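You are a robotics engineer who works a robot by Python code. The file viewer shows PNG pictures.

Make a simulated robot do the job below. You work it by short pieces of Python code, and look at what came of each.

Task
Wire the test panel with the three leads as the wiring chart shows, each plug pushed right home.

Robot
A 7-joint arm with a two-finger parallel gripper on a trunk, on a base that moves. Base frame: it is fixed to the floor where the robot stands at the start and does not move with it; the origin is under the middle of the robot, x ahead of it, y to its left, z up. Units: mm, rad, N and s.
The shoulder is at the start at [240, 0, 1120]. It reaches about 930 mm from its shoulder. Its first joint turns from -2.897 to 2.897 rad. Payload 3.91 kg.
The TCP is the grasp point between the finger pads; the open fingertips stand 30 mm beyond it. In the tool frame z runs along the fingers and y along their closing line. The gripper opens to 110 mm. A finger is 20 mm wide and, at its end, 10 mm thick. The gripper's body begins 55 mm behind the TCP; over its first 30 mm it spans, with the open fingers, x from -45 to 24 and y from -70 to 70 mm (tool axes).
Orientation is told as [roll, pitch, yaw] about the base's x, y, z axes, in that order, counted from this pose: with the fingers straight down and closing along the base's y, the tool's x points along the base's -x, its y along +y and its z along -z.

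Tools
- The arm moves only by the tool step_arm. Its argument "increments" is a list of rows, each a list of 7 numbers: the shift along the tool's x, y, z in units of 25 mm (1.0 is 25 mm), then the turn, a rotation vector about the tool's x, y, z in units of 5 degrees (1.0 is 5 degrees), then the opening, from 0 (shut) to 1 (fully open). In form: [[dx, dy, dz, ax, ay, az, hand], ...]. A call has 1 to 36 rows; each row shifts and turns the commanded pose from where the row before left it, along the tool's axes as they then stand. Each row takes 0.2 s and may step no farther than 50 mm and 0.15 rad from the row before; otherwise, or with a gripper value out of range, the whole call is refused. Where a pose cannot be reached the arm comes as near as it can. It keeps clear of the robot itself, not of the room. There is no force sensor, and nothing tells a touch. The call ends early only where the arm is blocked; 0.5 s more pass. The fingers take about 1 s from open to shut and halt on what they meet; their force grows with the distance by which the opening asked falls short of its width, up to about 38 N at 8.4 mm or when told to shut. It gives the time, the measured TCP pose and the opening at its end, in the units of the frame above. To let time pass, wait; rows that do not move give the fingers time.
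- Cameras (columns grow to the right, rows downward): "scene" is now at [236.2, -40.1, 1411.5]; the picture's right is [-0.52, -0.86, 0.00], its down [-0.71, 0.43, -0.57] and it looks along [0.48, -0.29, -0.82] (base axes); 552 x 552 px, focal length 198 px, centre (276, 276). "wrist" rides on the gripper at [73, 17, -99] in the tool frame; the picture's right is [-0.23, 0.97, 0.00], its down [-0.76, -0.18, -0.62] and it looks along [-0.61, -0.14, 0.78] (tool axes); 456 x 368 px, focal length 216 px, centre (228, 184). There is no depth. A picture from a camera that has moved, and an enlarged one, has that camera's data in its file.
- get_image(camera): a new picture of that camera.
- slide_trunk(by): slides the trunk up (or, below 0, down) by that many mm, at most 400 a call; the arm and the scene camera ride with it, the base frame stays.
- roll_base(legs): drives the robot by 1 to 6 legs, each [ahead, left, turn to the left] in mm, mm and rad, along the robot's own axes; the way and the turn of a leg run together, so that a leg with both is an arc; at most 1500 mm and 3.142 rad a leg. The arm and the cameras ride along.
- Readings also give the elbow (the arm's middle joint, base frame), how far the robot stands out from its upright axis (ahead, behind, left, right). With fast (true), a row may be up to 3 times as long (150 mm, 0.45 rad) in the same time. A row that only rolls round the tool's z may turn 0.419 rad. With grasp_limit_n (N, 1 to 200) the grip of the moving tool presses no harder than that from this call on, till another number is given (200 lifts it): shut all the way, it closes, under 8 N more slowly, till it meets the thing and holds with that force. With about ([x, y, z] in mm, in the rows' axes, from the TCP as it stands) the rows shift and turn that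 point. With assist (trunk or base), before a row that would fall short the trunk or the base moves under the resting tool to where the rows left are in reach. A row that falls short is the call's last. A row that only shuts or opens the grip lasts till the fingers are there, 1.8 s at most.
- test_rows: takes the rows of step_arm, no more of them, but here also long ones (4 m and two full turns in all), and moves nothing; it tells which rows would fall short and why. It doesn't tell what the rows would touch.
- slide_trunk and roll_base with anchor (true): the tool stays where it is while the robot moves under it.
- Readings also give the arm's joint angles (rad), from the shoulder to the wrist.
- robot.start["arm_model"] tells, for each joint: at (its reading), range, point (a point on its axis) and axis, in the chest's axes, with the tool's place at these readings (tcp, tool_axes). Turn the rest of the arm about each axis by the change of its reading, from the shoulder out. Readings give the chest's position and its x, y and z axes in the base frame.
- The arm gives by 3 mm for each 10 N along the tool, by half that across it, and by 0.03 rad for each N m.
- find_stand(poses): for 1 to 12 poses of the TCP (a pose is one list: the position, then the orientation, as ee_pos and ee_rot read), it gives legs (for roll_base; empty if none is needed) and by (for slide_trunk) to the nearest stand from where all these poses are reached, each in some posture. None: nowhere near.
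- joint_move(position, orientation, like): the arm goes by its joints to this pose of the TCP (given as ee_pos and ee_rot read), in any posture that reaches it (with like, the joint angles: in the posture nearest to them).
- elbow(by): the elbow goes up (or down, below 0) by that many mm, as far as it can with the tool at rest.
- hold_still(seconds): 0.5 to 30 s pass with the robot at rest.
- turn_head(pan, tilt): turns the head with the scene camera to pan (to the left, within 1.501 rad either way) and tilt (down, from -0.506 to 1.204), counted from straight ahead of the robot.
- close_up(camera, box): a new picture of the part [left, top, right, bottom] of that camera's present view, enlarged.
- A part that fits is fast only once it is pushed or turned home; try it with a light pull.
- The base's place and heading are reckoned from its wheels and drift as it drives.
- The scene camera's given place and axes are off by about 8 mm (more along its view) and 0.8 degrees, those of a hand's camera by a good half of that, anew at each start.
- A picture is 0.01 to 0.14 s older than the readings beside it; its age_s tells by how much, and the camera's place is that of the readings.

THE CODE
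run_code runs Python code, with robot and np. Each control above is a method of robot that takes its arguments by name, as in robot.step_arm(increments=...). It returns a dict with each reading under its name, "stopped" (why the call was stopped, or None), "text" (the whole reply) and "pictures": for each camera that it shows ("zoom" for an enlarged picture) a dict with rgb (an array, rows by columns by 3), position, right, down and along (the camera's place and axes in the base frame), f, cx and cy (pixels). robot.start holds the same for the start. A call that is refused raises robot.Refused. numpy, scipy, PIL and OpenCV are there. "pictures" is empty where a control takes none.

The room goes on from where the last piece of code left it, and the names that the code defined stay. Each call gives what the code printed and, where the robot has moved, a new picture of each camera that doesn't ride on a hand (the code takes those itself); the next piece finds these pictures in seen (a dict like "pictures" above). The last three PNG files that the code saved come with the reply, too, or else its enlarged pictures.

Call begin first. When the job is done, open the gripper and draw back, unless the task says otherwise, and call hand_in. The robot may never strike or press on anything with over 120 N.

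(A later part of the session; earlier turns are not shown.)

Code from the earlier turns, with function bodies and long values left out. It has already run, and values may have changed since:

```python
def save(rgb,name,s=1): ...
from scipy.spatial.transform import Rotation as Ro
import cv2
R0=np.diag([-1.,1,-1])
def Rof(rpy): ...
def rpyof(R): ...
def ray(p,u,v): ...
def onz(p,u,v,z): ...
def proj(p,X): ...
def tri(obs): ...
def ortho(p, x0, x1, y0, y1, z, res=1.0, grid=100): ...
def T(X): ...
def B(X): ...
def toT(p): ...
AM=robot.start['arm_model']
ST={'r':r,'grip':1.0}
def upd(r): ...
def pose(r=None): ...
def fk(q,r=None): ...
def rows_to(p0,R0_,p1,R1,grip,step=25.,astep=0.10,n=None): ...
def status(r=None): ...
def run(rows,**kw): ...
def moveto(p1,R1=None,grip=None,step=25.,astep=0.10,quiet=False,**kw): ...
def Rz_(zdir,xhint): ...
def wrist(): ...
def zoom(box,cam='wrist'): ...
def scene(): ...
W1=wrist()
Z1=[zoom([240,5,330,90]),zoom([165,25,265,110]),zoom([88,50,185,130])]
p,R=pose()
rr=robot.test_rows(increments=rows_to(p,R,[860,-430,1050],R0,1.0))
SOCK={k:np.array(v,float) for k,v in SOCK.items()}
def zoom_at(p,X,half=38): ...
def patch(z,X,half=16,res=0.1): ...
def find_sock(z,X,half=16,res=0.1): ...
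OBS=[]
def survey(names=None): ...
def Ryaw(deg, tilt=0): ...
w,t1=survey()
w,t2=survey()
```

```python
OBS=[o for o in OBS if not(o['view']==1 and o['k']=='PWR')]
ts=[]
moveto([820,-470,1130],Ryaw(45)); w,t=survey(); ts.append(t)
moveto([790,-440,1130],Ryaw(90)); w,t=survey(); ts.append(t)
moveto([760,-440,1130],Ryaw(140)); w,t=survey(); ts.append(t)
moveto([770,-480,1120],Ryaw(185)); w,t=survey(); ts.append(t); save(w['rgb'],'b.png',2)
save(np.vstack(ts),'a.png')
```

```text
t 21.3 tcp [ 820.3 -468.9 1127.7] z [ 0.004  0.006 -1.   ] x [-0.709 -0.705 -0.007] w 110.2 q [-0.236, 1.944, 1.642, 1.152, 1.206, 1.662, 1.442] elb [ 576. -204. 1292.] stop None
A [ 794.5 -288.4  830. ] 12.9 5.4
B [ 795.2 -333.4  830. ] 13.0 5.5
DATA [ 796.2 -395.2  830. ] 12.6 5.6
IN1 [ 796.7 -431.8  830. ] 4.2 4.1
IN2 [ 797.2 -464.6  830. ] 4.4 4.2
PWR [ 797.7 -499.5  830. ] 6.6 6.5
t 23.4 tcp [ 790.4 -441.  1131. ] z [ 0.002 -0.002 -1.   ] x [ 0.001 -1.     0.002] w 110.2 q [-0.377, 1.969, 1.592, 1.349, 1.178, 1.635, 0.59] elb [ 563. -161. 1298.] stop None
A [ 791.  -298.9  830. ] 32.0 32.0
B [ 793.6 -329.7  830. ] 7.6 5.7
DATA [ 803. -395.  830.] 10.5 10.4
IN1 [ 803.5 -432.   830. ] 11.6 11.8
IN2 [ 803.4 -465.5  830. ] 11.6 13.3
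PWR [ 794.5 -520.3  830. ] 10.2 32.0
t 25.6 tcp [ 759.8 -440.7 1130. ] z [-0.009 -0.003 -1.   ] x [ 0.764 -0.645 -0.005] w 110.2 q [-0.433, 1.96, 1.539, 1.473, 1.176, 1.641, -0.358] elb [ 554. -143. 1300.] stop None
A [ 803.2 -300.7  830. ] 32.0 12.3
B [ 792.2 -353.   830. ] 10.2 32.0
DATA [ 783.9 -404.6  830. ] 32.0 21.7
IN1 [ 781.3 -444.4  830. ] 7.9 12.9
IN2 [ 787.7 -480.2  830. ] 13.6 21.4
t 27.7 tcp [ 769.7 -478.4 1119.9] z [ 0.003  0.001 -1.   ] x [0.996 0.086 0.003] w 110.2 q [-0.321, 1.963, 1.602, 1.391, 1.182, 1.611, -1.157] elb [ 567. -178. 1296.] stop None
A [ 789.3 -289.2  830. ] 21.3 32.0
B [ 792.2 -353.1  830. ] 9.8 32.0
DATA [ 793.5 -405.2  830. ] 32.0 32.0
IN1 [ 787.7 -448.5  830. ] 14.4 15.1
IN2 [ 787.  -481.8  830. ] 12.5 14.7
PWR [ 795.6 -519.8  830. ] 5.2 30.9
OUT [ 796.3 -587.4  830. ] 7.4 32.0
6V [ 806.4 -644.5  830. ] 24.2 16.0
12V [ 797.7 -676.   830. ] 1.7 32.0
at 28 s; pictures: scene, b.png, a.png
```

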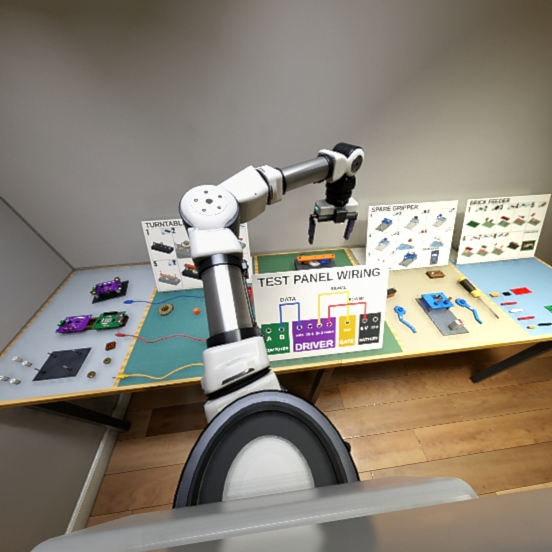

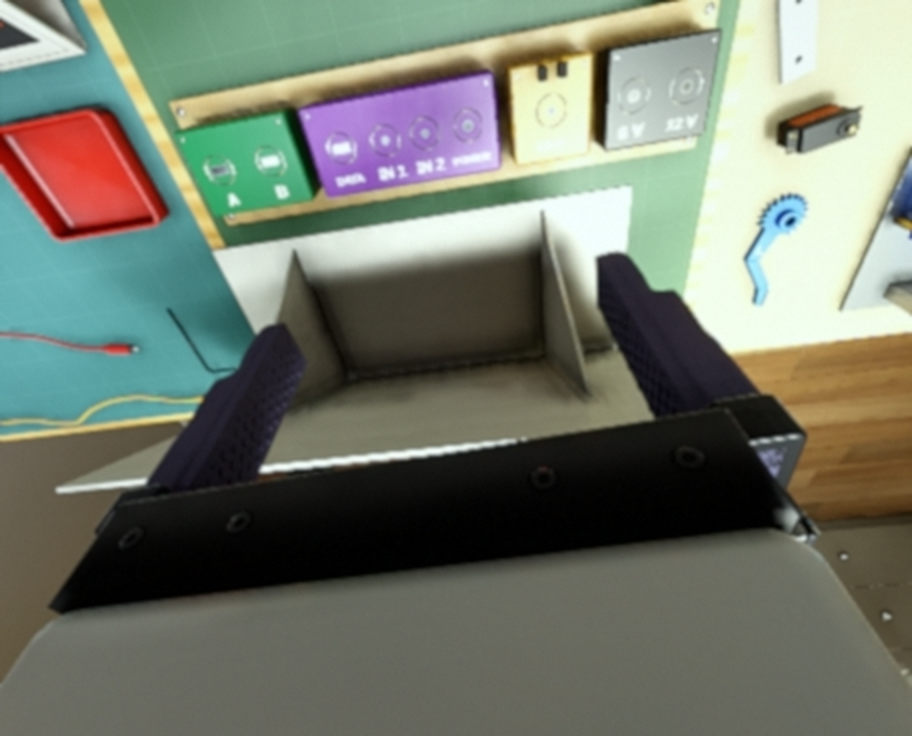

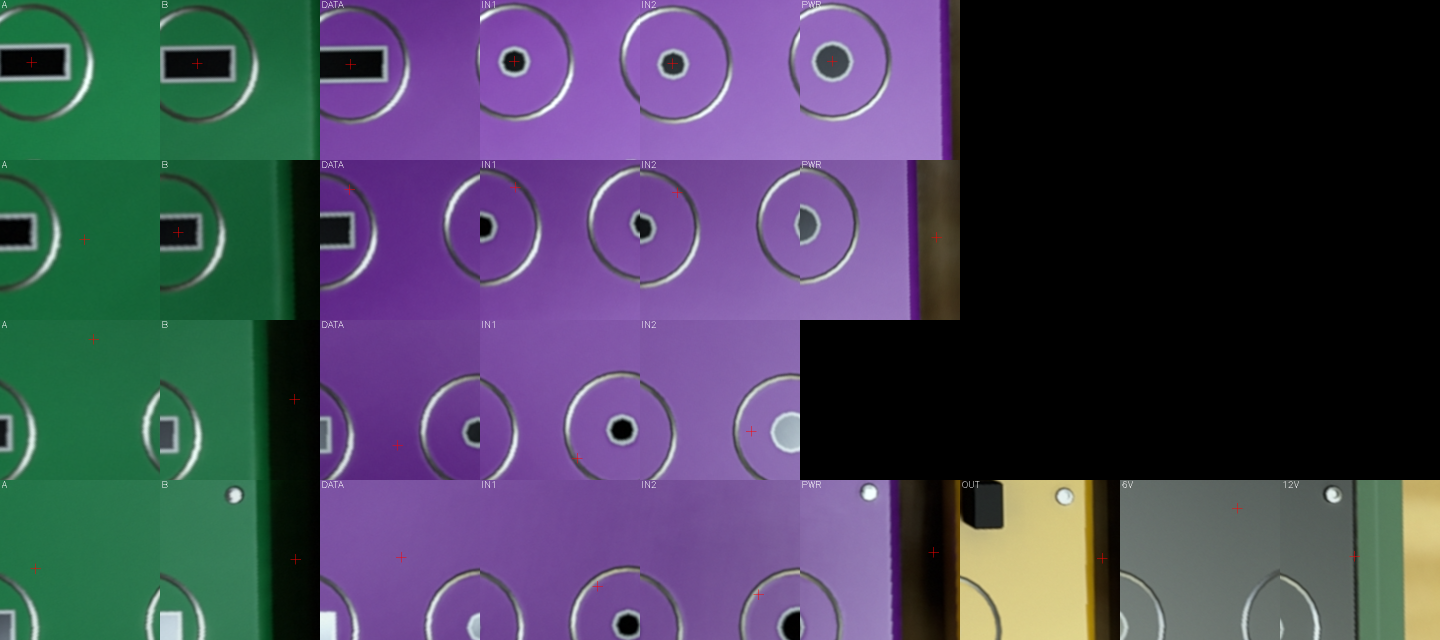

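```python
from scipy import ndimage as ndi
from scipy.optimize import least_squares
def find_sock2(z,X,k,half=20,res=0.1,search=7):
    im=patch(z,X,half,res); f=cv2.GaussianBlur(im.astype(np.float32),(0,0),1.5)
    n=f.shape[0]; yy,xx=np.mgrid[:n,:f.shape[1]]
    gx=cv2.Sobel(f,cv2.CV_32F,1,0);gy=cv2.Sobel(f,cv2.CV_32F,0,1);g=np.sqrt((gx**2+gy**2).sum(2)); g=np.minimum(g,np.percentile(g,92))
    m=int(13/res); ty,tx=np.mgrid[-m:m+1,-m:m+1]*res; rr=np.hypot(ty,tx)
    t=np.exp(-((rr-11.3)/0.7)**2)
    if k in('A','B','DATA'): dd=np.maximum(np.abs(tx)-7,np.abs(ty)-3.2)
    else: dd=rr-(2.6 if k in('IN1','IN2','OUT') else 3.6)
    t=t+np.exp(-(dd/0.7)**2)
    c=cv2.matchTemplate(g,t.astype(np.float32),cv2.TM_CCOEFF_NORMED)
    cy,cx=np.mgrid[:c.shape[0],:c.shape[1]]
    c[np.hypot(cy+m-n/2,cx+m-n/2)*res>search]=-1
    r0,c0=np.unravel_index(np.argmax(c),c.shape); sc=c[r0,c0]; r0+=m;c0+=m
    P=np.array([X[0]+half-r0*res,X[1]+half-c0*res,X[2]])
    im=im.copy(); cv2.drawMarker(im,(int(c0),int(r0)),(255,0,0),0,30,2)
    return P,sc,im
off={0:(0,0),1:(0,0),2:(3,10),3:(3.5,16),4:(-6,21),5:(-13,18)}
rows_=[[] for i in range(6)]
for o in OBS:
    X=SOCK[o['k']]+[*off[o['view']],0]
    P,sc,im=find_sock2(o['z'],X,o['k']); o['uv']=proj(o['z'],P);o['sc']=sc
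    print(o['view'],o['k'],P.round(1),round(float(sc),2))
    rows_[o['view']].append(cv2.resize(im,(160,160),interpolation=cv2.INTER_AREA))
save(np.vstack([np.hstack(r+[np.zeros((160,160,3),np.uint8)]*(9-len(r))) for r in rows_]),'a.png')
for o in OBS[::7]:
    p,R=o['z']['pose']; print(R.T@(o['z']['position']-p), R.T@o['z']['along'],R.T@o['z']['right'])
```

```text
0 A [ 791.4 -298.4  830. ] 0.78
0 B [ 792.1 -343.4  830. ] 0.78
0 DATA [ 793.2 -404.7  830. ] 0.8
0 IN1 [ 793.7 -441.5  830. ] 0.81
0 IN2 [ 794.3 -474.2  830. ] 0.81
0 PWR [ 794.8 -509.   830. ] 0.81
0 OUT [ 795.9 -574.7  830. ] 0.8
0 6V [ 796.6 -637.2  830. ] 0.7
0 12V [ 797.3 -676.3  830. ] 0.66
1 OUT [ 794.7 -575.1  830. ] 0.85
1 6V [ 795.5 -638.3  830. ] 0.8
1 12V [ 796.1 -677.8  830. ] 0.77
2 A [ 794.5 -288.7  830. ] 0.7
2 B [ 795.1 -333.7  830. ] 0.74
2 DATA [ 796.1 -395.   830. ] 0.8
2 IN1 [ 796.7 -431.9  830. ] 0.82
2 IN2 [ 797.2 -464.6  830. ] 0.84
2 PWR [ 797.7 -499.5  830. ] 0.85
3 A [ 792.5 -282.   830. ] 0.64
3 B [ 793.4 -327.1  830. ] 0.69
3 DATA [ 794.8 -388.5  830. ] 0.77
3 IN1 [ 795.6 -425.4  830. ] 0.81
3 IN2 [ 796.3 -458.1  830. ] 0.83
3 PWR [ 797.1 -493.   830. ] 0.85
4 A [ 784.3 -277.   830. ] 0.7
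4 B [ 785.  -322.2  830. ] 0.75
4 DATA [ 786.  -383.7  830. ] 0.8
4 IN1 [ 786.5 -420.7  830. ] 0.82
4 IN2 [ 787.1 -453.4  830. ] 0.84
5 A [ 777.3 -277.6  830. ] 0.77
5 B [ 777.9 -323.   830. ] 0.76
5 DATA [ 779.  -384.6  830. ] 0.72
5 IN1 [ 779.5 -421.7  830. ] 0.81
5 IN2 [ 780.1 -454.6  830. ] 0.82
5 PWR [ 780.6 -489.5  830. ] 0.84
5 OUT [ 781.7 -555.5  830. ] 0.84
5 6V [ 782.6 -618.4  830. ] 0.81
5 12V [ 783.2 -657.3  830. ] 0.81
[ 73.647  15.657 -98.626] [-0.606 -0.142  0.783] [-0.228  0.974 -0.   ]
[ 73.647  15.657 -98.626] [-0.606 -0.142  0.783] [-0.228  0.974 -0.   ]
[ 74.931  17.285 -99.593] [-0.606 -0.141  0.783] [-0.227  0.974 -0.   ]
[ 73.97   18.158 -98.389] [-0.607 -0.14   0.782] [-0.225  0.974 -0.   ]
[ 72.931  18.069 -98.424] [-0.608 -0.142  0.781] [-0.227  0.974 -0.   ]
[ 73.367  16.709 -99.397] [-0.608 -0.14   0.782] [-0.226  0.974 -0.002]
at 28 s; pictures: a.png
```

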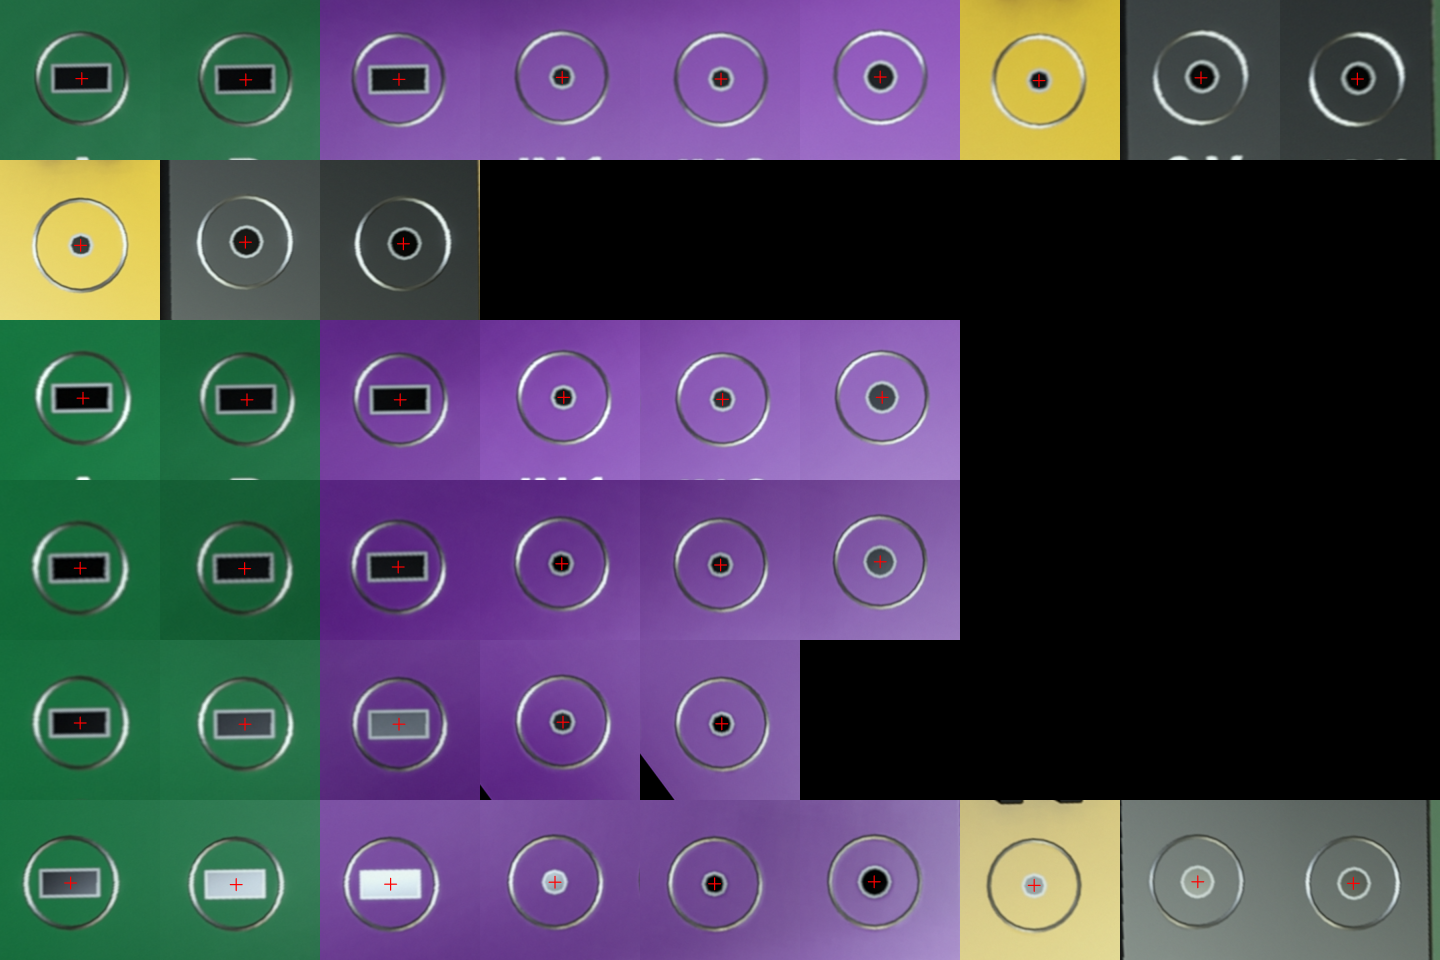

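```python
def camR(p): return np.stack([p['right'],p['down'],p['along']],1)
CAL={'x':np.zeros(6)}
def corr(p,x=None):
    if x is None: x=CAL['x']
    raw=p.get('raw',(p['position'],camR(p)))
    q=dict(p); q['raw']=raw
    R=raw[1]@Ro.from_rotvec(x[3:6]/1000).as_matrix()
    q['position']=raw[0]+raw[1]@x[:3]; q['right'],q['down'],q['along']=R.T
    return q
KEYS=list(SOCK)
def fit(OBS,pv=True,verbose=True):
    views=sorted({o['view'] for o in OBS})
    def res(x):
        out=[]
        for o in OBS:
            i=KEYS.index(o['k']); X=x[6+3*i:9+3*i]
            dx=x[:6].copy()
            if pv: j=views.index(o['view']); dx=dx+x[33+6*j:39+6*j]
            c=corr(o['z'],dx); out+=list((proj(c,X)-o['uv'])*np.linalg.norm(X-c['position'])/c['f']/0.12)
        out+=list(x[:3]/6)+list(x[3:6]/12)
        if pv: out+=list(x[33:]/np.tile([.3,.3,.3,1.,1.,1.],len(views)))
        return np.array(out)
    x0=np.concatenate([CAL['x']]+[SOCK[k] for k in KEYS]+([np.zeros(6*len(views))] if pv else []))
    s=least_squares(res,x0); cov=np.linalg.inv(s.jac.T@s.jac)
    if verbose:
        print('rms mm',np.sqrt(np.mean(s.fun[:2*len(OBS)]**2))*0.12,'cal',s.x[:6],'sd',np.sqrt(np.diag(cov))[:9])
        print(s.x[6:33].reshape(9,3).round(2))
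        if pv: print(s.x[33:].reshape(-1,6).round(2))
    return s.x
x=fit(OBS,False); x=fit(OBS,True)
```

```text
rms mm 0.5317453603802965 cal [  3.372  36.256 -60.159  -6.577   3.294  11.813] sd [0.22  2.24  2.737 0.629 0.537 0.775 0.144 0.163 3.463]
[[ 785.89 -292.5   911.66]
 [ 786.18 -336.47  911.64]
 [ 786.74 -396.24  911.49]
 [ 786.97 -432.17  911.39]
 [ 787.27 -464.02  911.3 ]
 [ 787.65 -497.95  910.75]
 [ 788.68 -561.36  911.95]
 [ 788.98 -622.79  910.36]
 [ 789.3  -660.86  910.13]]
rms mm 0.05083401524680314 cal [ 5.688 -5.022 -6.61  -3.365  2.659  0.254] sd [0.467 3.781 4.683 2.439 3.55  4.444 1.006 0.721 6.171]
[[ 784.33 -292.98  844.24]
 [ 785.05 -336.88  844.32]
 [ 786.21 -396.54  844.38]
 [ 786.81 -432.4   844.44]
 [ 787.42 -464.17  844.51]
 [ 788.02 -498.    844.53]
 [ 789.22 -561.95  844.39]
 [ 790.1  -623.13  843.72]
 [ 790.76 -660.84  844.2 ]]
[[ 0.13  0.03 -0.13  0.05  0.59 -0.44]
 [-0.07 -0.31 -0.2   1.37 -0.11 -0.  ]
 [-0.3   0.27 -0.11 -0.98  0.13 -1.58]
 [ 0.19  0.17  0.32 -1.01 -1.54  3.09]
 [-0.34 -0.17 -0.08  0.93 -0.85 -1.16]
 [ 0.41 -0.01  0.19 -0.39  1.8   0.09]]
at 28 s; pictures: none, as the robot has not moved
```

```python
QL=np.array(AM['range'])
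def jac(q,r=None):
    p,R,pts,axs=fk(q,r)
    J=np.vstack([np.cross(axs,p-pts).T/300,axs.T]); return p,R,J
def ik(q,p1,R1,r=None,it=60):
    q=np.array(q,float)
    for i in range(it):
        p,R,J=jac(q,r)
        e=np.concatenate([(p1-p)/300,Ro.from_matrix(R1@R.T).as_rotvec()])
        if np.linalg.norm(e)<1e-4: break
        w=np.ones(7)
        for _ in range(3):
            Jw=J*w; dq=w*(Jw.T@np.linalg.solve(Jw@Jw.T+1e-4*np.eye(6),e))
            bad=((q+dq>QL[:,1])|(q+dq<QL[:,0]))&(w>0.5)
            if not bad.any(): break
            w[bad]=0.02
        dq*=min(1,0.3/np.abs(dq).max()); q=np.clip(q+dq,QL[:,0],QL[:,1])
    return q,np.linalg.norm(e)
def quad(p0,p1,p3,n=15):
    p0,p1,p3=map(np.array,(p0,p1,p3)); s,t=np.meshgrid(np.linspace(0,1,n),np.linspace(0,1,2*n))
    return (p0+s[...,None]*(p1-p0)+t[...,None]*(p3-p0)).reshape(-1,3)
from scipy.spatial import cKDTree
OBST={'chart':np.vstack([quad([505,-222,800],[660,-222,1072],[505,-645,800],25),quad([700,-300,800],[600,-300,965],[700,-565,800],10)]),
 'signL':quad([865,215,800],[1015,215,1072],[865,-222,800],25),
 'signR':quad([868,-720,800],[1020,-720,1072],[868,-1150,800],25),
 'model':np.vstack([quad([925,-415,875],[990,-415,875],[925,-605,875],8),quad([893,-415,835],[1020,-415,835],[893,-605,835],8)]),
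 'wall':quad([1075,600,800],[1075,600,1600],[1075,-1200,800],50)}
TREE={k:cKDTree(v) for k,v in OBST.items()}
def toolsph(p,R):
    S=[]
    for y in(-50,-25,0,25,50):
        for x in(-22,0): S.append([x,y,-75,25]); S.append([x,y*0.8,-100,27])
    S+= [[0,0,-135,48],[0,0,-170,50],[0,0,-205,62],[80,18,-108,32],[55,18,-125,25]]
    S=np.array(S,float); return np.hstack([p+S[:,:3]@R.T,S[:,3:]])
def spheres(q,r=None):
    p,R,pts,axs=fk(q,r); S=[toolsph(p,R)]
    for a,b,rad in[(pts[1],pts[2],70),(pts[2],pts[3],62),(pts[3],pts[4],62),(pts[4],pts[5],48)]:
        t=np.linspace(0,1,8)[:,None]; S.append(np.hstack([a+t*(b-a),np.full((8,1),rad)]))
    S.append([[*pts[3],80]])
    return np.vstack(S)
def clear(S):
    d={k:float((t.query(S[:,:3])[0]-S[:,3]).min()) for k,t in TREE.items()}
    return d
def predict(p1,R1,q=None,r=None,n=10):
    q=np.array(ST['r']['joint angles'] if q is None else q); p0,Rc,_,_=fk(q,r); w=Ro.from_matrix(Rc.T@R1).as_rotvec(); m={}
    for t in np.linspace(0,1,n+1)[1:]:
        q,e=ik(q,p0+t*(np.array(p1)-p0),Rc@Ro.from_rotvec(w*t).as_matrix(),r)
        for k,v in clear(spheres(q,r)).items(): m[k]=min(m.get(k,1e9),round(v))
    return q,e,m
def safemove(p1,R1,minc=25,**kw):
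    q,e,m=predict(p1,R1)
    if e>2e-3 or min(m.values())<minc: print('NOT MOVED',q,e,m); raise Exception('unsafe')
    return moveto(p1,R1,**kw)
def wrist():
    r=robot.get_image(camera='wrist'); p=toT(r['pictures']['wrist']); p['pose']=pose(); p['q']=ST['r']['joint angles']; return corr(p)
def zoom(box,cam='wrist'):
    r=robot.close_up(camera=cam,box=[float(b) for b in box]); p=toT(r['pictures']['zoom']); p['pose']=pose(); return corr(p) if cam=='wrist' else p
def survey(names=None,search=7,thr=0.55):
    w=wrist(); tiles=[]
    for k in names or SOCK:
        u,v=proj(w,SOCK[k])
        if not(12<u<444 and 12<v<215) or (SOCK[k]-w['position'])@w['along']<0: continue
        z=zoom_at(w,SOCK[k]); P,sc,im=find_sock2(z,SOCK[k],k,search=search)
        if sc>thr: OBS.append(dict(k=k,z=z,uv=proj(z,P),sc=sc,view=ST.get('view',0)))
        cv2.putText(im,k+' %.2f'%sc,(3,35),0,1.2,(255,255,255),2); tiles.append(cv2.resize(im,(160,160),interpolation=cv2.INTER_AREA))
        print(k,(P-SOCK[k]).round(1)[:2],round(float(sc),2),end='; ')
    print()
    ST['view']=ST.get('view',0)+1
    while len(tiles)<9: tiles.append(np.zeros((160,160,3),np.uint8))
    return w,np.hstack(tiles)
def apply(x):
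    CAL['x']=x[:6].copy()
    for i,k in enumerate(KEYS): SOCK[k]=x[6+3*i:9+3*i].copy()
apply(x)
ts=[]
safemove([830,-470,1120],Ryaw(180,30)); w,t=survey(); ts.append(t)
safemove([800,-520,1080],Ryaw(90,30)); w,t=survey(); ts.append(t)
safemove([800,-540,1060],Ryaw(90,-20)); w,t=survey(); ts.append(t)
save(np.vstack(ts),'a.png')
x=fit(OBS)
```

```text
t 29.4 tcp [ 830.9 -470.1 1118.7] z [ 0.499  0.001 -0.866] x [0.866 0.008 0.499] w 110.2 q [-0.41, 1.927, 1.56, 1.604, 1.709, 1.384, -1.25] elb [ 565. -145. 1284.] stop None
A [3.  2.4] 0.73; B [2.9 2.2] 0.75; DATA [2.9 1.9] 0.73; IN1 [2.9 1.7] 0.76; IN2 [2.9 1.4] 0.78; PWR [2.9 1.3] 0.8; OUT [2.8 1. ] 0.81; 6V [3.9 1.8] 0.13; 12V [2.8 1. ] 0.45; 
t 33.0 tcp [ 799.8 -519.2 1080.9] z [-0.002 -0.496 -0.868] x [-0.003 -0.868  0.496] w 110.2 q [-0.412, 1.613, 1.361, 1.424, 1.286, 1.342, 0.562] elb [ 585. -139. 1179.] stop None
IN1 [0.2 0. ] 0.79; IN2 [ 0.1 -0.3] 0.8; PWR [ 0.  -0.5] 0.81; OUT [-0.1 -0.6] 0.83; 6V [-0.1 -0.6] 0.75; 12V [-0.3 -0.6] 0.75; 
t 35.9 tcp [ 798.4 -540.4 1059.5] z [ 0.001  0.346 -0.938] x [ 0.    -0.938 -0.346] w 110.2 q [0.094, 1.82, 1.752, 0.965, 1.449, 1.869, 0.562] elb [ 588. -319. 1243.] stop None
A [1.4 2.6] 0.55; B [1.4 2.4] 0.61; DATA [1.3 2. ] 0.72; IN1 [1.2 1.8] 0.77; IN2 [1.2 1.6] 0.79; PWR [1.1 1.6] 0.8; 
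rms mm 0.04821743991231171 cal [ 6.023 -1.07  -8.784  0.669  2.549 -0.662] sd [0.32  0.707 0.675 1.648 1.22  1.614 0.387 0.509 0.984]
[[ 784.55 -292.69  848.26]
 [ 785.28 -336.61  848.53]
 [ 786.46 -396.21  848.65]
 [ 787.07 -432.03  848.72]
 [ 787.7  -463.79  848.74]
 [ 788.3  -497.6   848.88]
 [ 789.49 -561.44  848.81]
 [ 790.4  -622.41  848.31]
 [ 791.05 -660.07  848.72]]
[[ 0.23  0.11 -0.1  -0.36  0.86 -0.1 ]
 [ 0.03 -0.45 -0.23  1.85  0.06  0.61]
 [-0.3   0.42 -0.17 -1.58  0.13 -1.1 ]
 [ 0.06  0.33  0.1  -1.77 -2.1   3.14]
 [-0.51 -0.12 -0.21  0.82 -1.72 -1.53]
 [ 0.17 -0.16  0.19  0.21  0.81  0.22]
 [ 0.29  0.26  0.44 -1.15  1.61 -0.12]
 [-0.28 -0.35 -0.08  1.52 -0.95 -1.43]
 [ 0.33 -0.05  0.04  0.47  1.31  0.31]]
at 36 s; pictures: scene, a.png
```

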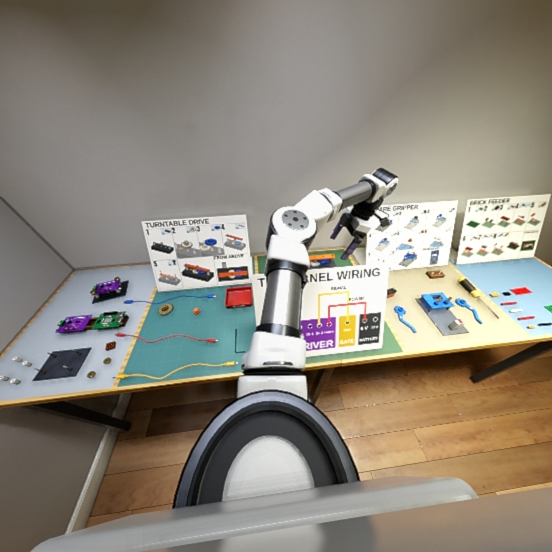

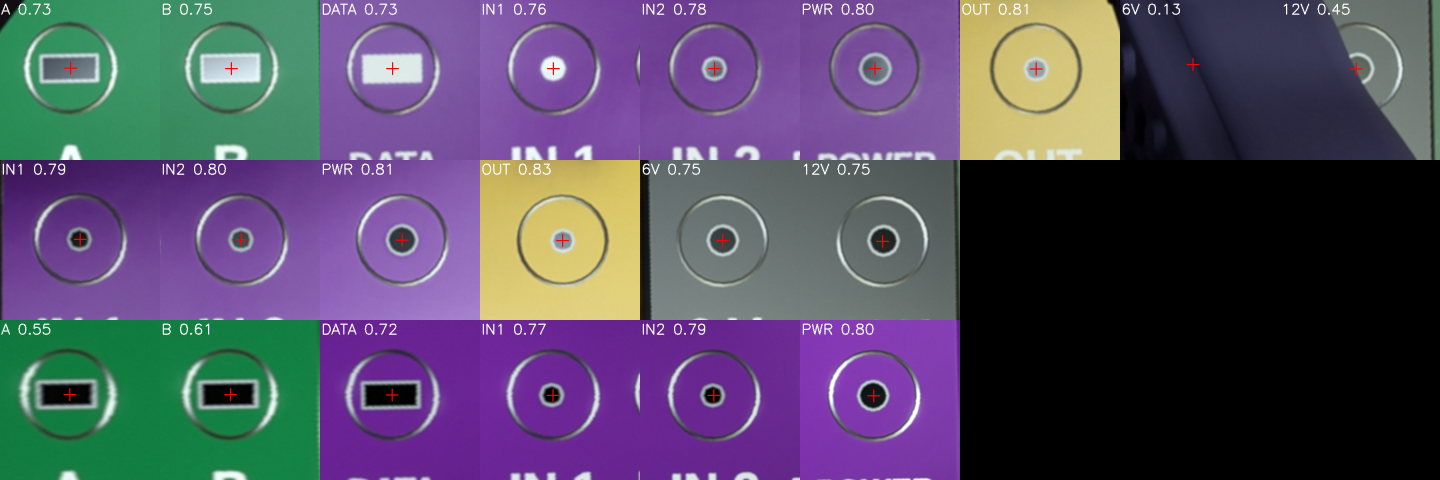

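```python
apply(x); W1=corr(W1); W2=corr(w)
save(W2['rgb'],'a.png',2)
safemove([780,-400,1160],Ryaw(90,0))
safemove([700,-60,1140],Ryaw(60,0))
safemove([680,-40,1000],Ryaw(0,10)); W3=wrist(); save(W3['rgb'],'b.png',2)
save(ortho(W3,470,900,-260,360,812,0.6,50),'c.png')
```

```text
t 37.8 tcp [ 781.9 -398.7 1160.5] z [ 0.003 -0.009 -1.   ] x [-0.004 -1.     0.009] w 110.2 q [-0.482, 1.913, 1.426, 1.403, 1.25, 1.754, 0.6] elb [ 557. -125. 1284.] stop None
t 41.1 tcp [ 700.2  -59.1 1140. ] z [ 0.002 -0.001 -1.   ] x [-0.501 -0.865 -0.   ] w 110.2 q [-1.283, 1.838, 1.326, 1.696, 1.271, 1.77, 1.621] elb [ 372.   72. 1263.] stop None
t 44.3 tcp [ 677.4  -41.2 1001.1] z [-0.18   0.006 -0.984] x [-0.984 -0.007  0.18 ] w 110.2 q [-1.285, 1.663, 1.536, 1.735, 1.4, 1.756, 2.677] elb [ 372.   82. 1194.] stop None
at 44 s; pictures: scene, a.png, b.png, c.png
```

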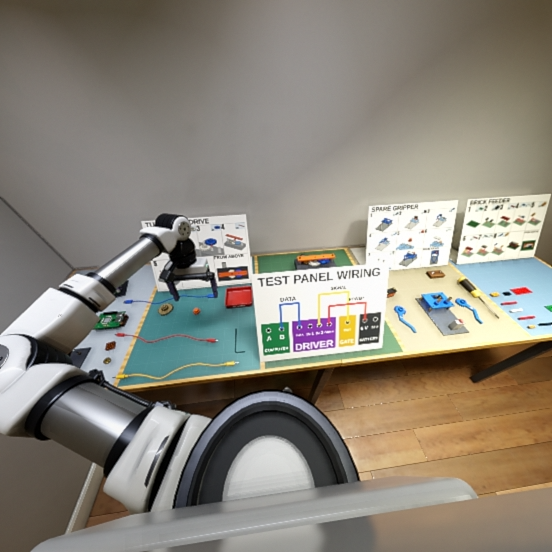

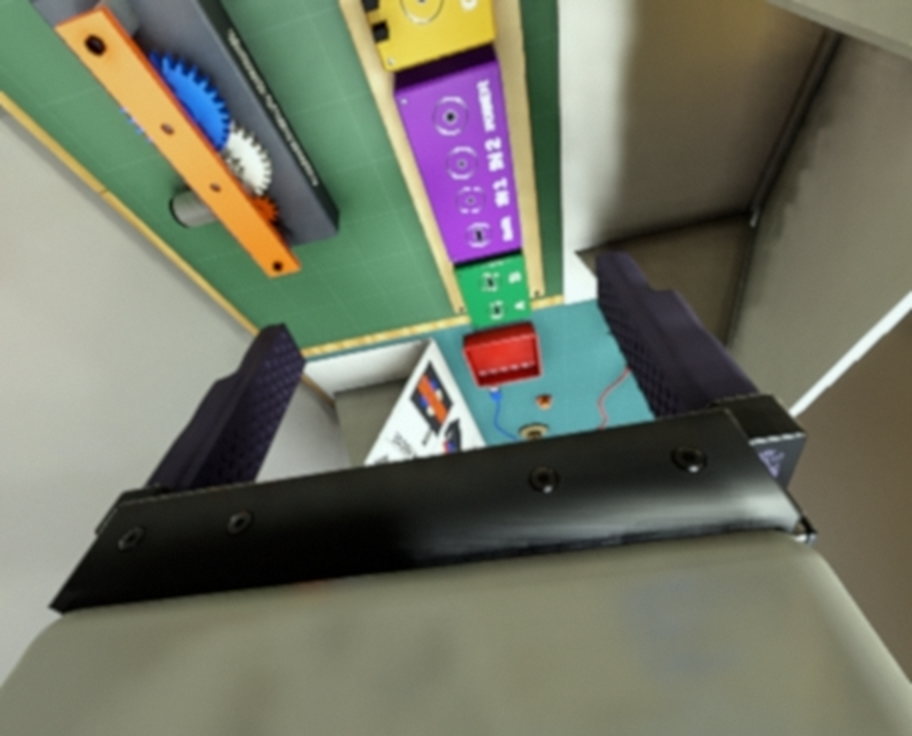

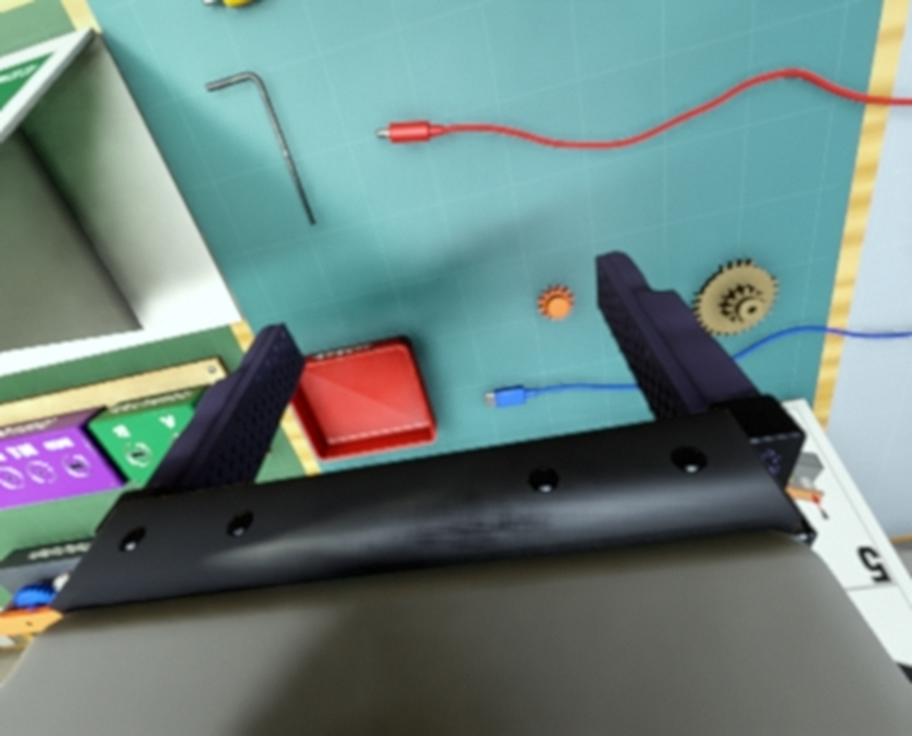

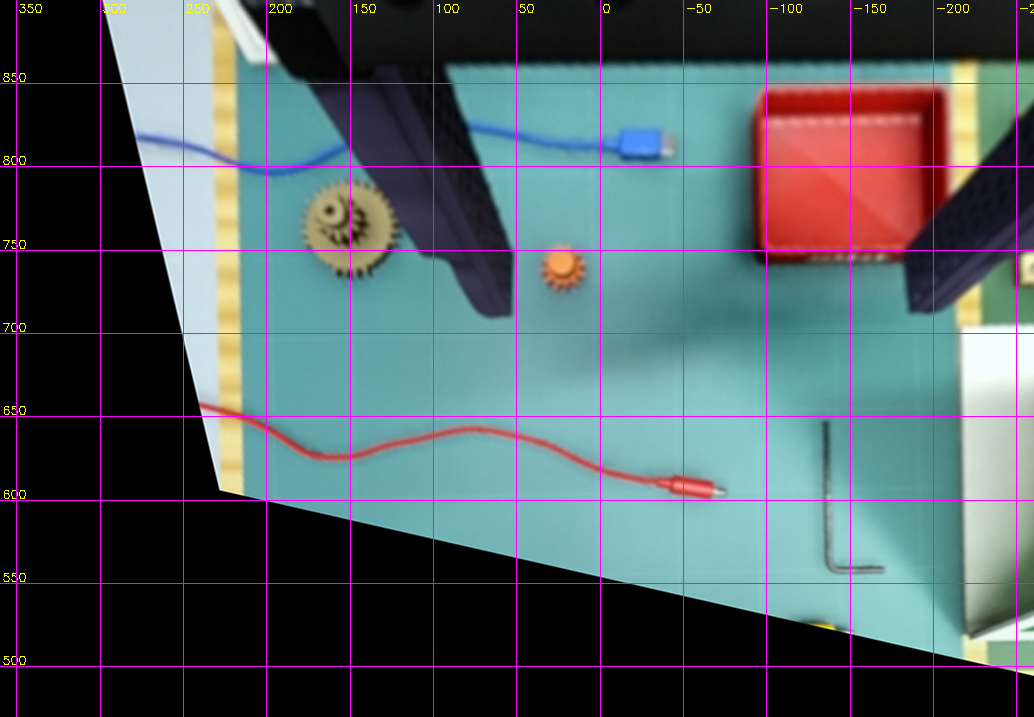

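```python
PL={'blueR':[812,-25,816],'redR':[607,-55,816],'yelR':[519,-125,816],'key':[600,-140,812]}
ZA={k:zoom_at(W3,PL[k]) for k in('blueR','redR','key')}
safemove([640,-20,960],Ryaw(90,15)); W4=wrist(); save(W4['rgb'],'b.png',2)
ZB={k:zoom_at(W4,PL[k]) for k in PL}
def pt(z,X,half=30,res=0.15,grid=10):
    return ortho(z,X[0]-half,X[0]+half,X[1]-half,X[1]+half,X[2],res,grid)
save(np.vstack([np.hstack([pt(ZA[k],PL[k]) for k in('blueR','redR','key')]),np.hstack([pt(ZB[k],PL[k]) for k in('blueR','redR','key')])]),'a.png')
print(W3['position'],W4['position'])
```

```text
t 47.9 tcp [639.7 -18.7 960.5] z [-0.001 -0.262 -0.965] x [-0.006 -0.965  0.262] w 110.2 q [-1.545, 1.593, 1.592, 1.847, 1.3, 1.466, 1.292] elb [ 281.  107. 1167.] stop None
[ 618.961  -17.474 1119.828] [ 614.26   -67.061 1081.916]
at 48 s; pictures: scene, b.png, a.png
```

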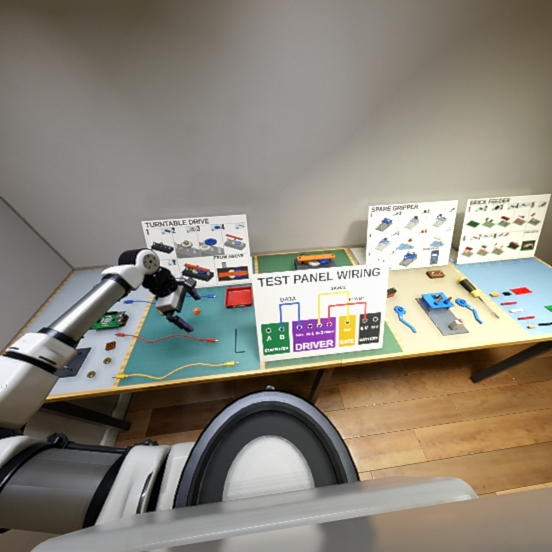

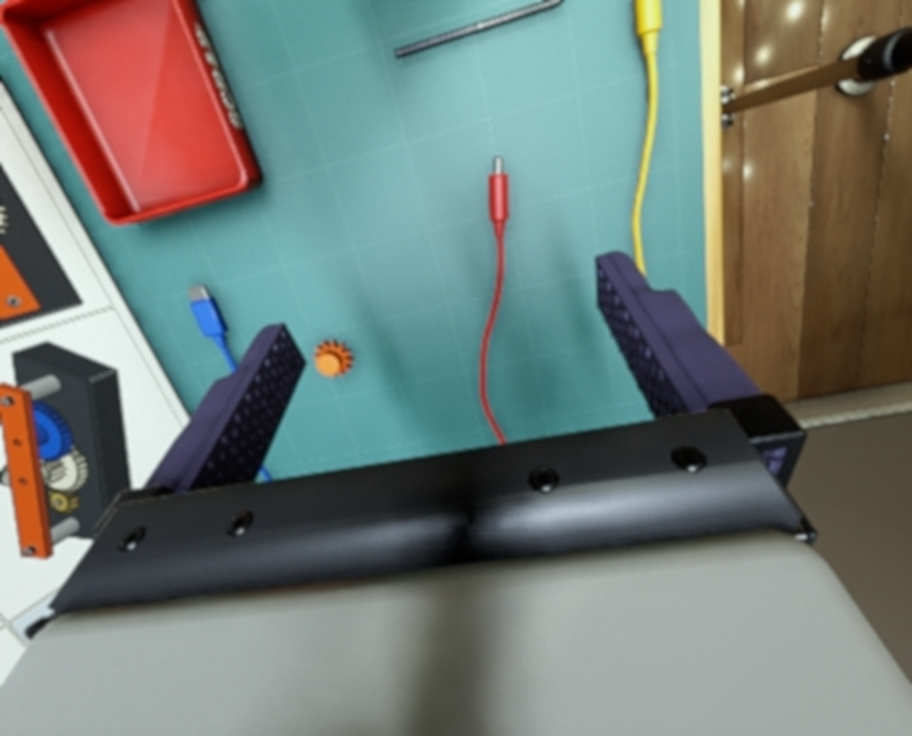

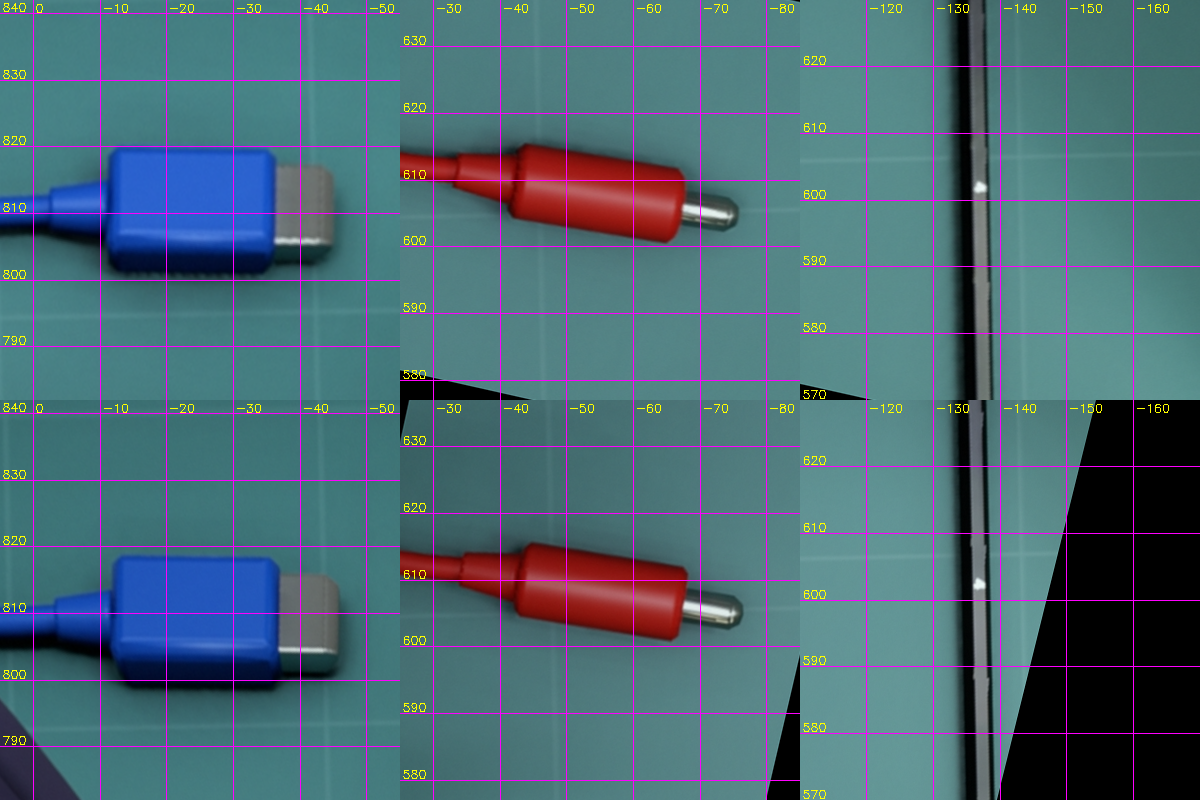

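```python
safemove([600,-60,1150],Ryaw(90,20))
safemove([560,-250,1200],Ryaw(90,20),grip=0.0)
upd(robot.turn_head(pan=0,tilt=0.55))
s=scene(); p,R=pose()
u,v=proj(s,p+R@[20,0,-90]); print(u,v,s['position'])
z=zoom([u-100,v-100,u+100,v+100],'scene')
def planeview(z,o,ex,ey,x0,x1,y0,y1,res=0.4,grid=20):
    xs=np.arange(x0,x1,res); ys=np.arange(y0,y1,res); X,Y=np.meshgrid(xs,ys)
    D=o+X[...,None]*ex+Y[...,None]*ey-z['position']; zz=D@z['along']
    u=z['cx']+z['f']*(D@z['right'])/zz; v=z['cy']+z['f']*(D@z['down'])/zz
    im=np.ascontiguousarray(cv2.remap(z['rgb'],(u-.5).astype(np.float32),(v-.5).astype(np.float32),cv2.INTER_CUBIC))
    if grid:
        ov=im.copy()
        for x in np.arange(np.ceil(x0/grid)*grid,x1,grid):
            c=int(round((x-x0)/res)); cv2.line(ov,(c,0),(c,im.shape[0]),(255,0,255),1)
        for y in np.arange(np.ceil(y0/grid)*grid,y1,grid):
            c=int(round((y-y0)/res)); cv2.line(ov,(0,c),(im.shape[1],c),(255,0,255),1)
        im=cv2.addWeighted(im,0.55,ov,0.45,0)
        for x in np.arange(np.ceil(x0/grid)*grid,x1,grid): cv2.putText(im,str(int(x)),(int((x-x0)/res)+2,12),0,0.4,(255,255,0),1)
        for y in np.arange(np.ceil(y0/grid)*grid,y1,grid): cv2.putText(im,str(int(y)),(2,int((y-y0)/res)-2),0,0.4,(255,255,0),1)
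    return im
save(z['rgb'],'a.png',1.5)
w=wrist(); save(w['rgb'],'b.png',2)
```

```text
t 50.0 tcp [ 599.8  -60.7 1149.7] z [ 0.003 -0.339 -0.941] x [ 0.002 -0.941  0.339] w 110.2 q [-1.607, 1.792, 1.248, 1.888, 0.927, 1.665, 1.161] elb [ 260.   99. 1253.] stop None
t 52.0 tcp [ 559.6 -250.7 1201.3] z [ 0.002 -0.34  -0.94 ] x [ 0.001 -0.94   0.34 ] w 0.0 q [-1.417, 1.913, 1.035, 2.161, 0.766, 1.51, 0.653] elb [ 319.   76. 1301.] stop None
269.32104586657545 285.35705664281954 [ 269.847 -250.846 1489.7  ]
at 53 s; pictures: scene, a.png, b.png
```

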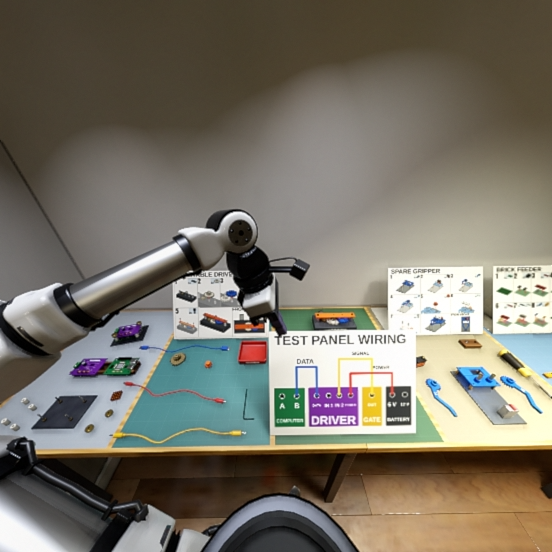

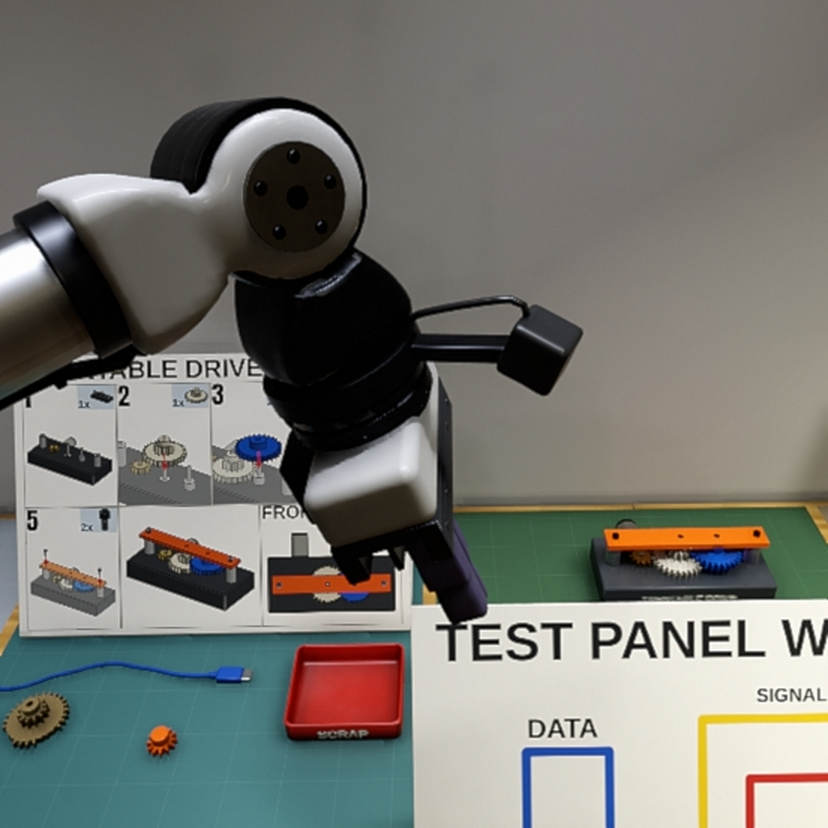

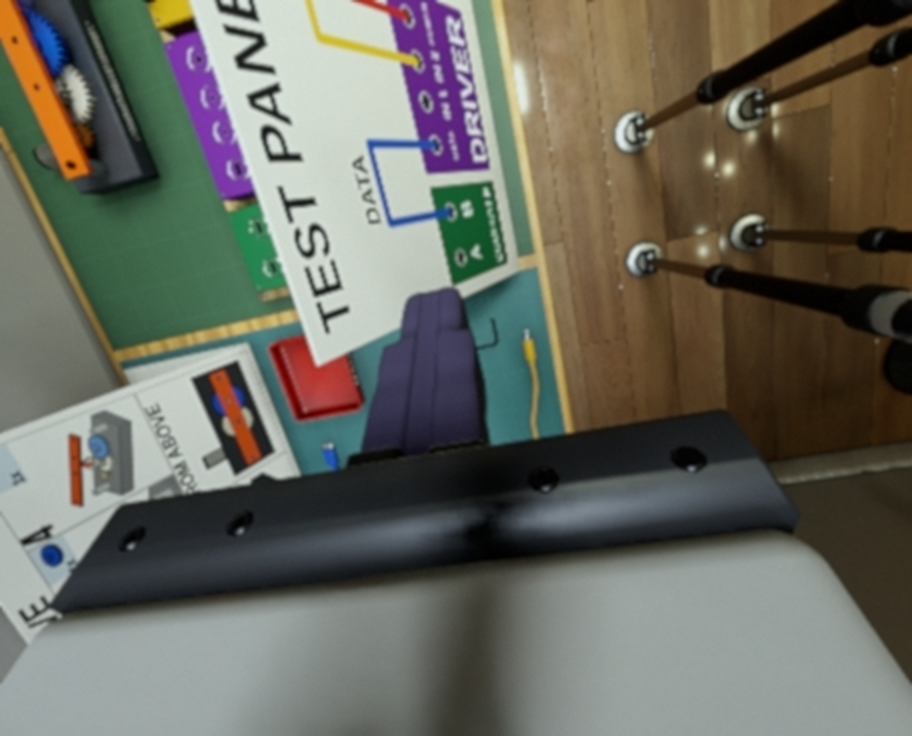

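```python
y=np.array([-0.82,0,0.572]); zt=np.array([-0.572*0.6,-0.8,-0.82*0.6]); zt/=np.linalg.norm(zt); y-=zt*(y@zt); y/=np.linalg.norm(y)
Rs=np.stack([np.cross(y,zt),y,zt],1)
c=np.array([570,-251,1285.])
safemove(c+zt*80,Rs)
s=scene(); p,R=pose()
u,v=proj(s,p+R@[20,0,-90]); z=zoom([u-95,v-95,u+95,v+95],'scene')
save(planeview(z,p,R[:,2],-R[:,0],-270,60,-140,90,0.33),'a.png')
u,v=proj(s,p+R@[0,0,-10]); z=zoom([u-46,v-46,u+46,v+46],'scene')
save(planeview(z,p+R[:,1]*5,R[:,2],-R[:,0],-70,50,-50,50,0.15,10),'b.png')
w=wrist(); zf=zoom([180,125,275,200]); save(zf['rgb'],'c.png',2)
for X in([10,0,30],[10,10,30],[10,-10,30],[10,0,0]): print(X,proj(zf,p+R@X)*2)
```

```text
t 55.3 tcp [ 544.4 -314.  1246. ] z [-0.347 -0.8   -0.489] x [ 0.457 -0.6    0.656] w 0.0 q [-1.306, 1.717, 1.138, 2.07, 0.281, 1.36, 0.368] elb [ 364.   82. 1229.] stop None
[10, 0, 30] [327.282 202.44 ]
[10, 10, 30] [462.39  174.109]
[10, -10, 30] [194.669 230.247]
[10, 0, 0] [303.388 440.971]
at 55 s; pictures: scene, a.png, b.png, c.png
```

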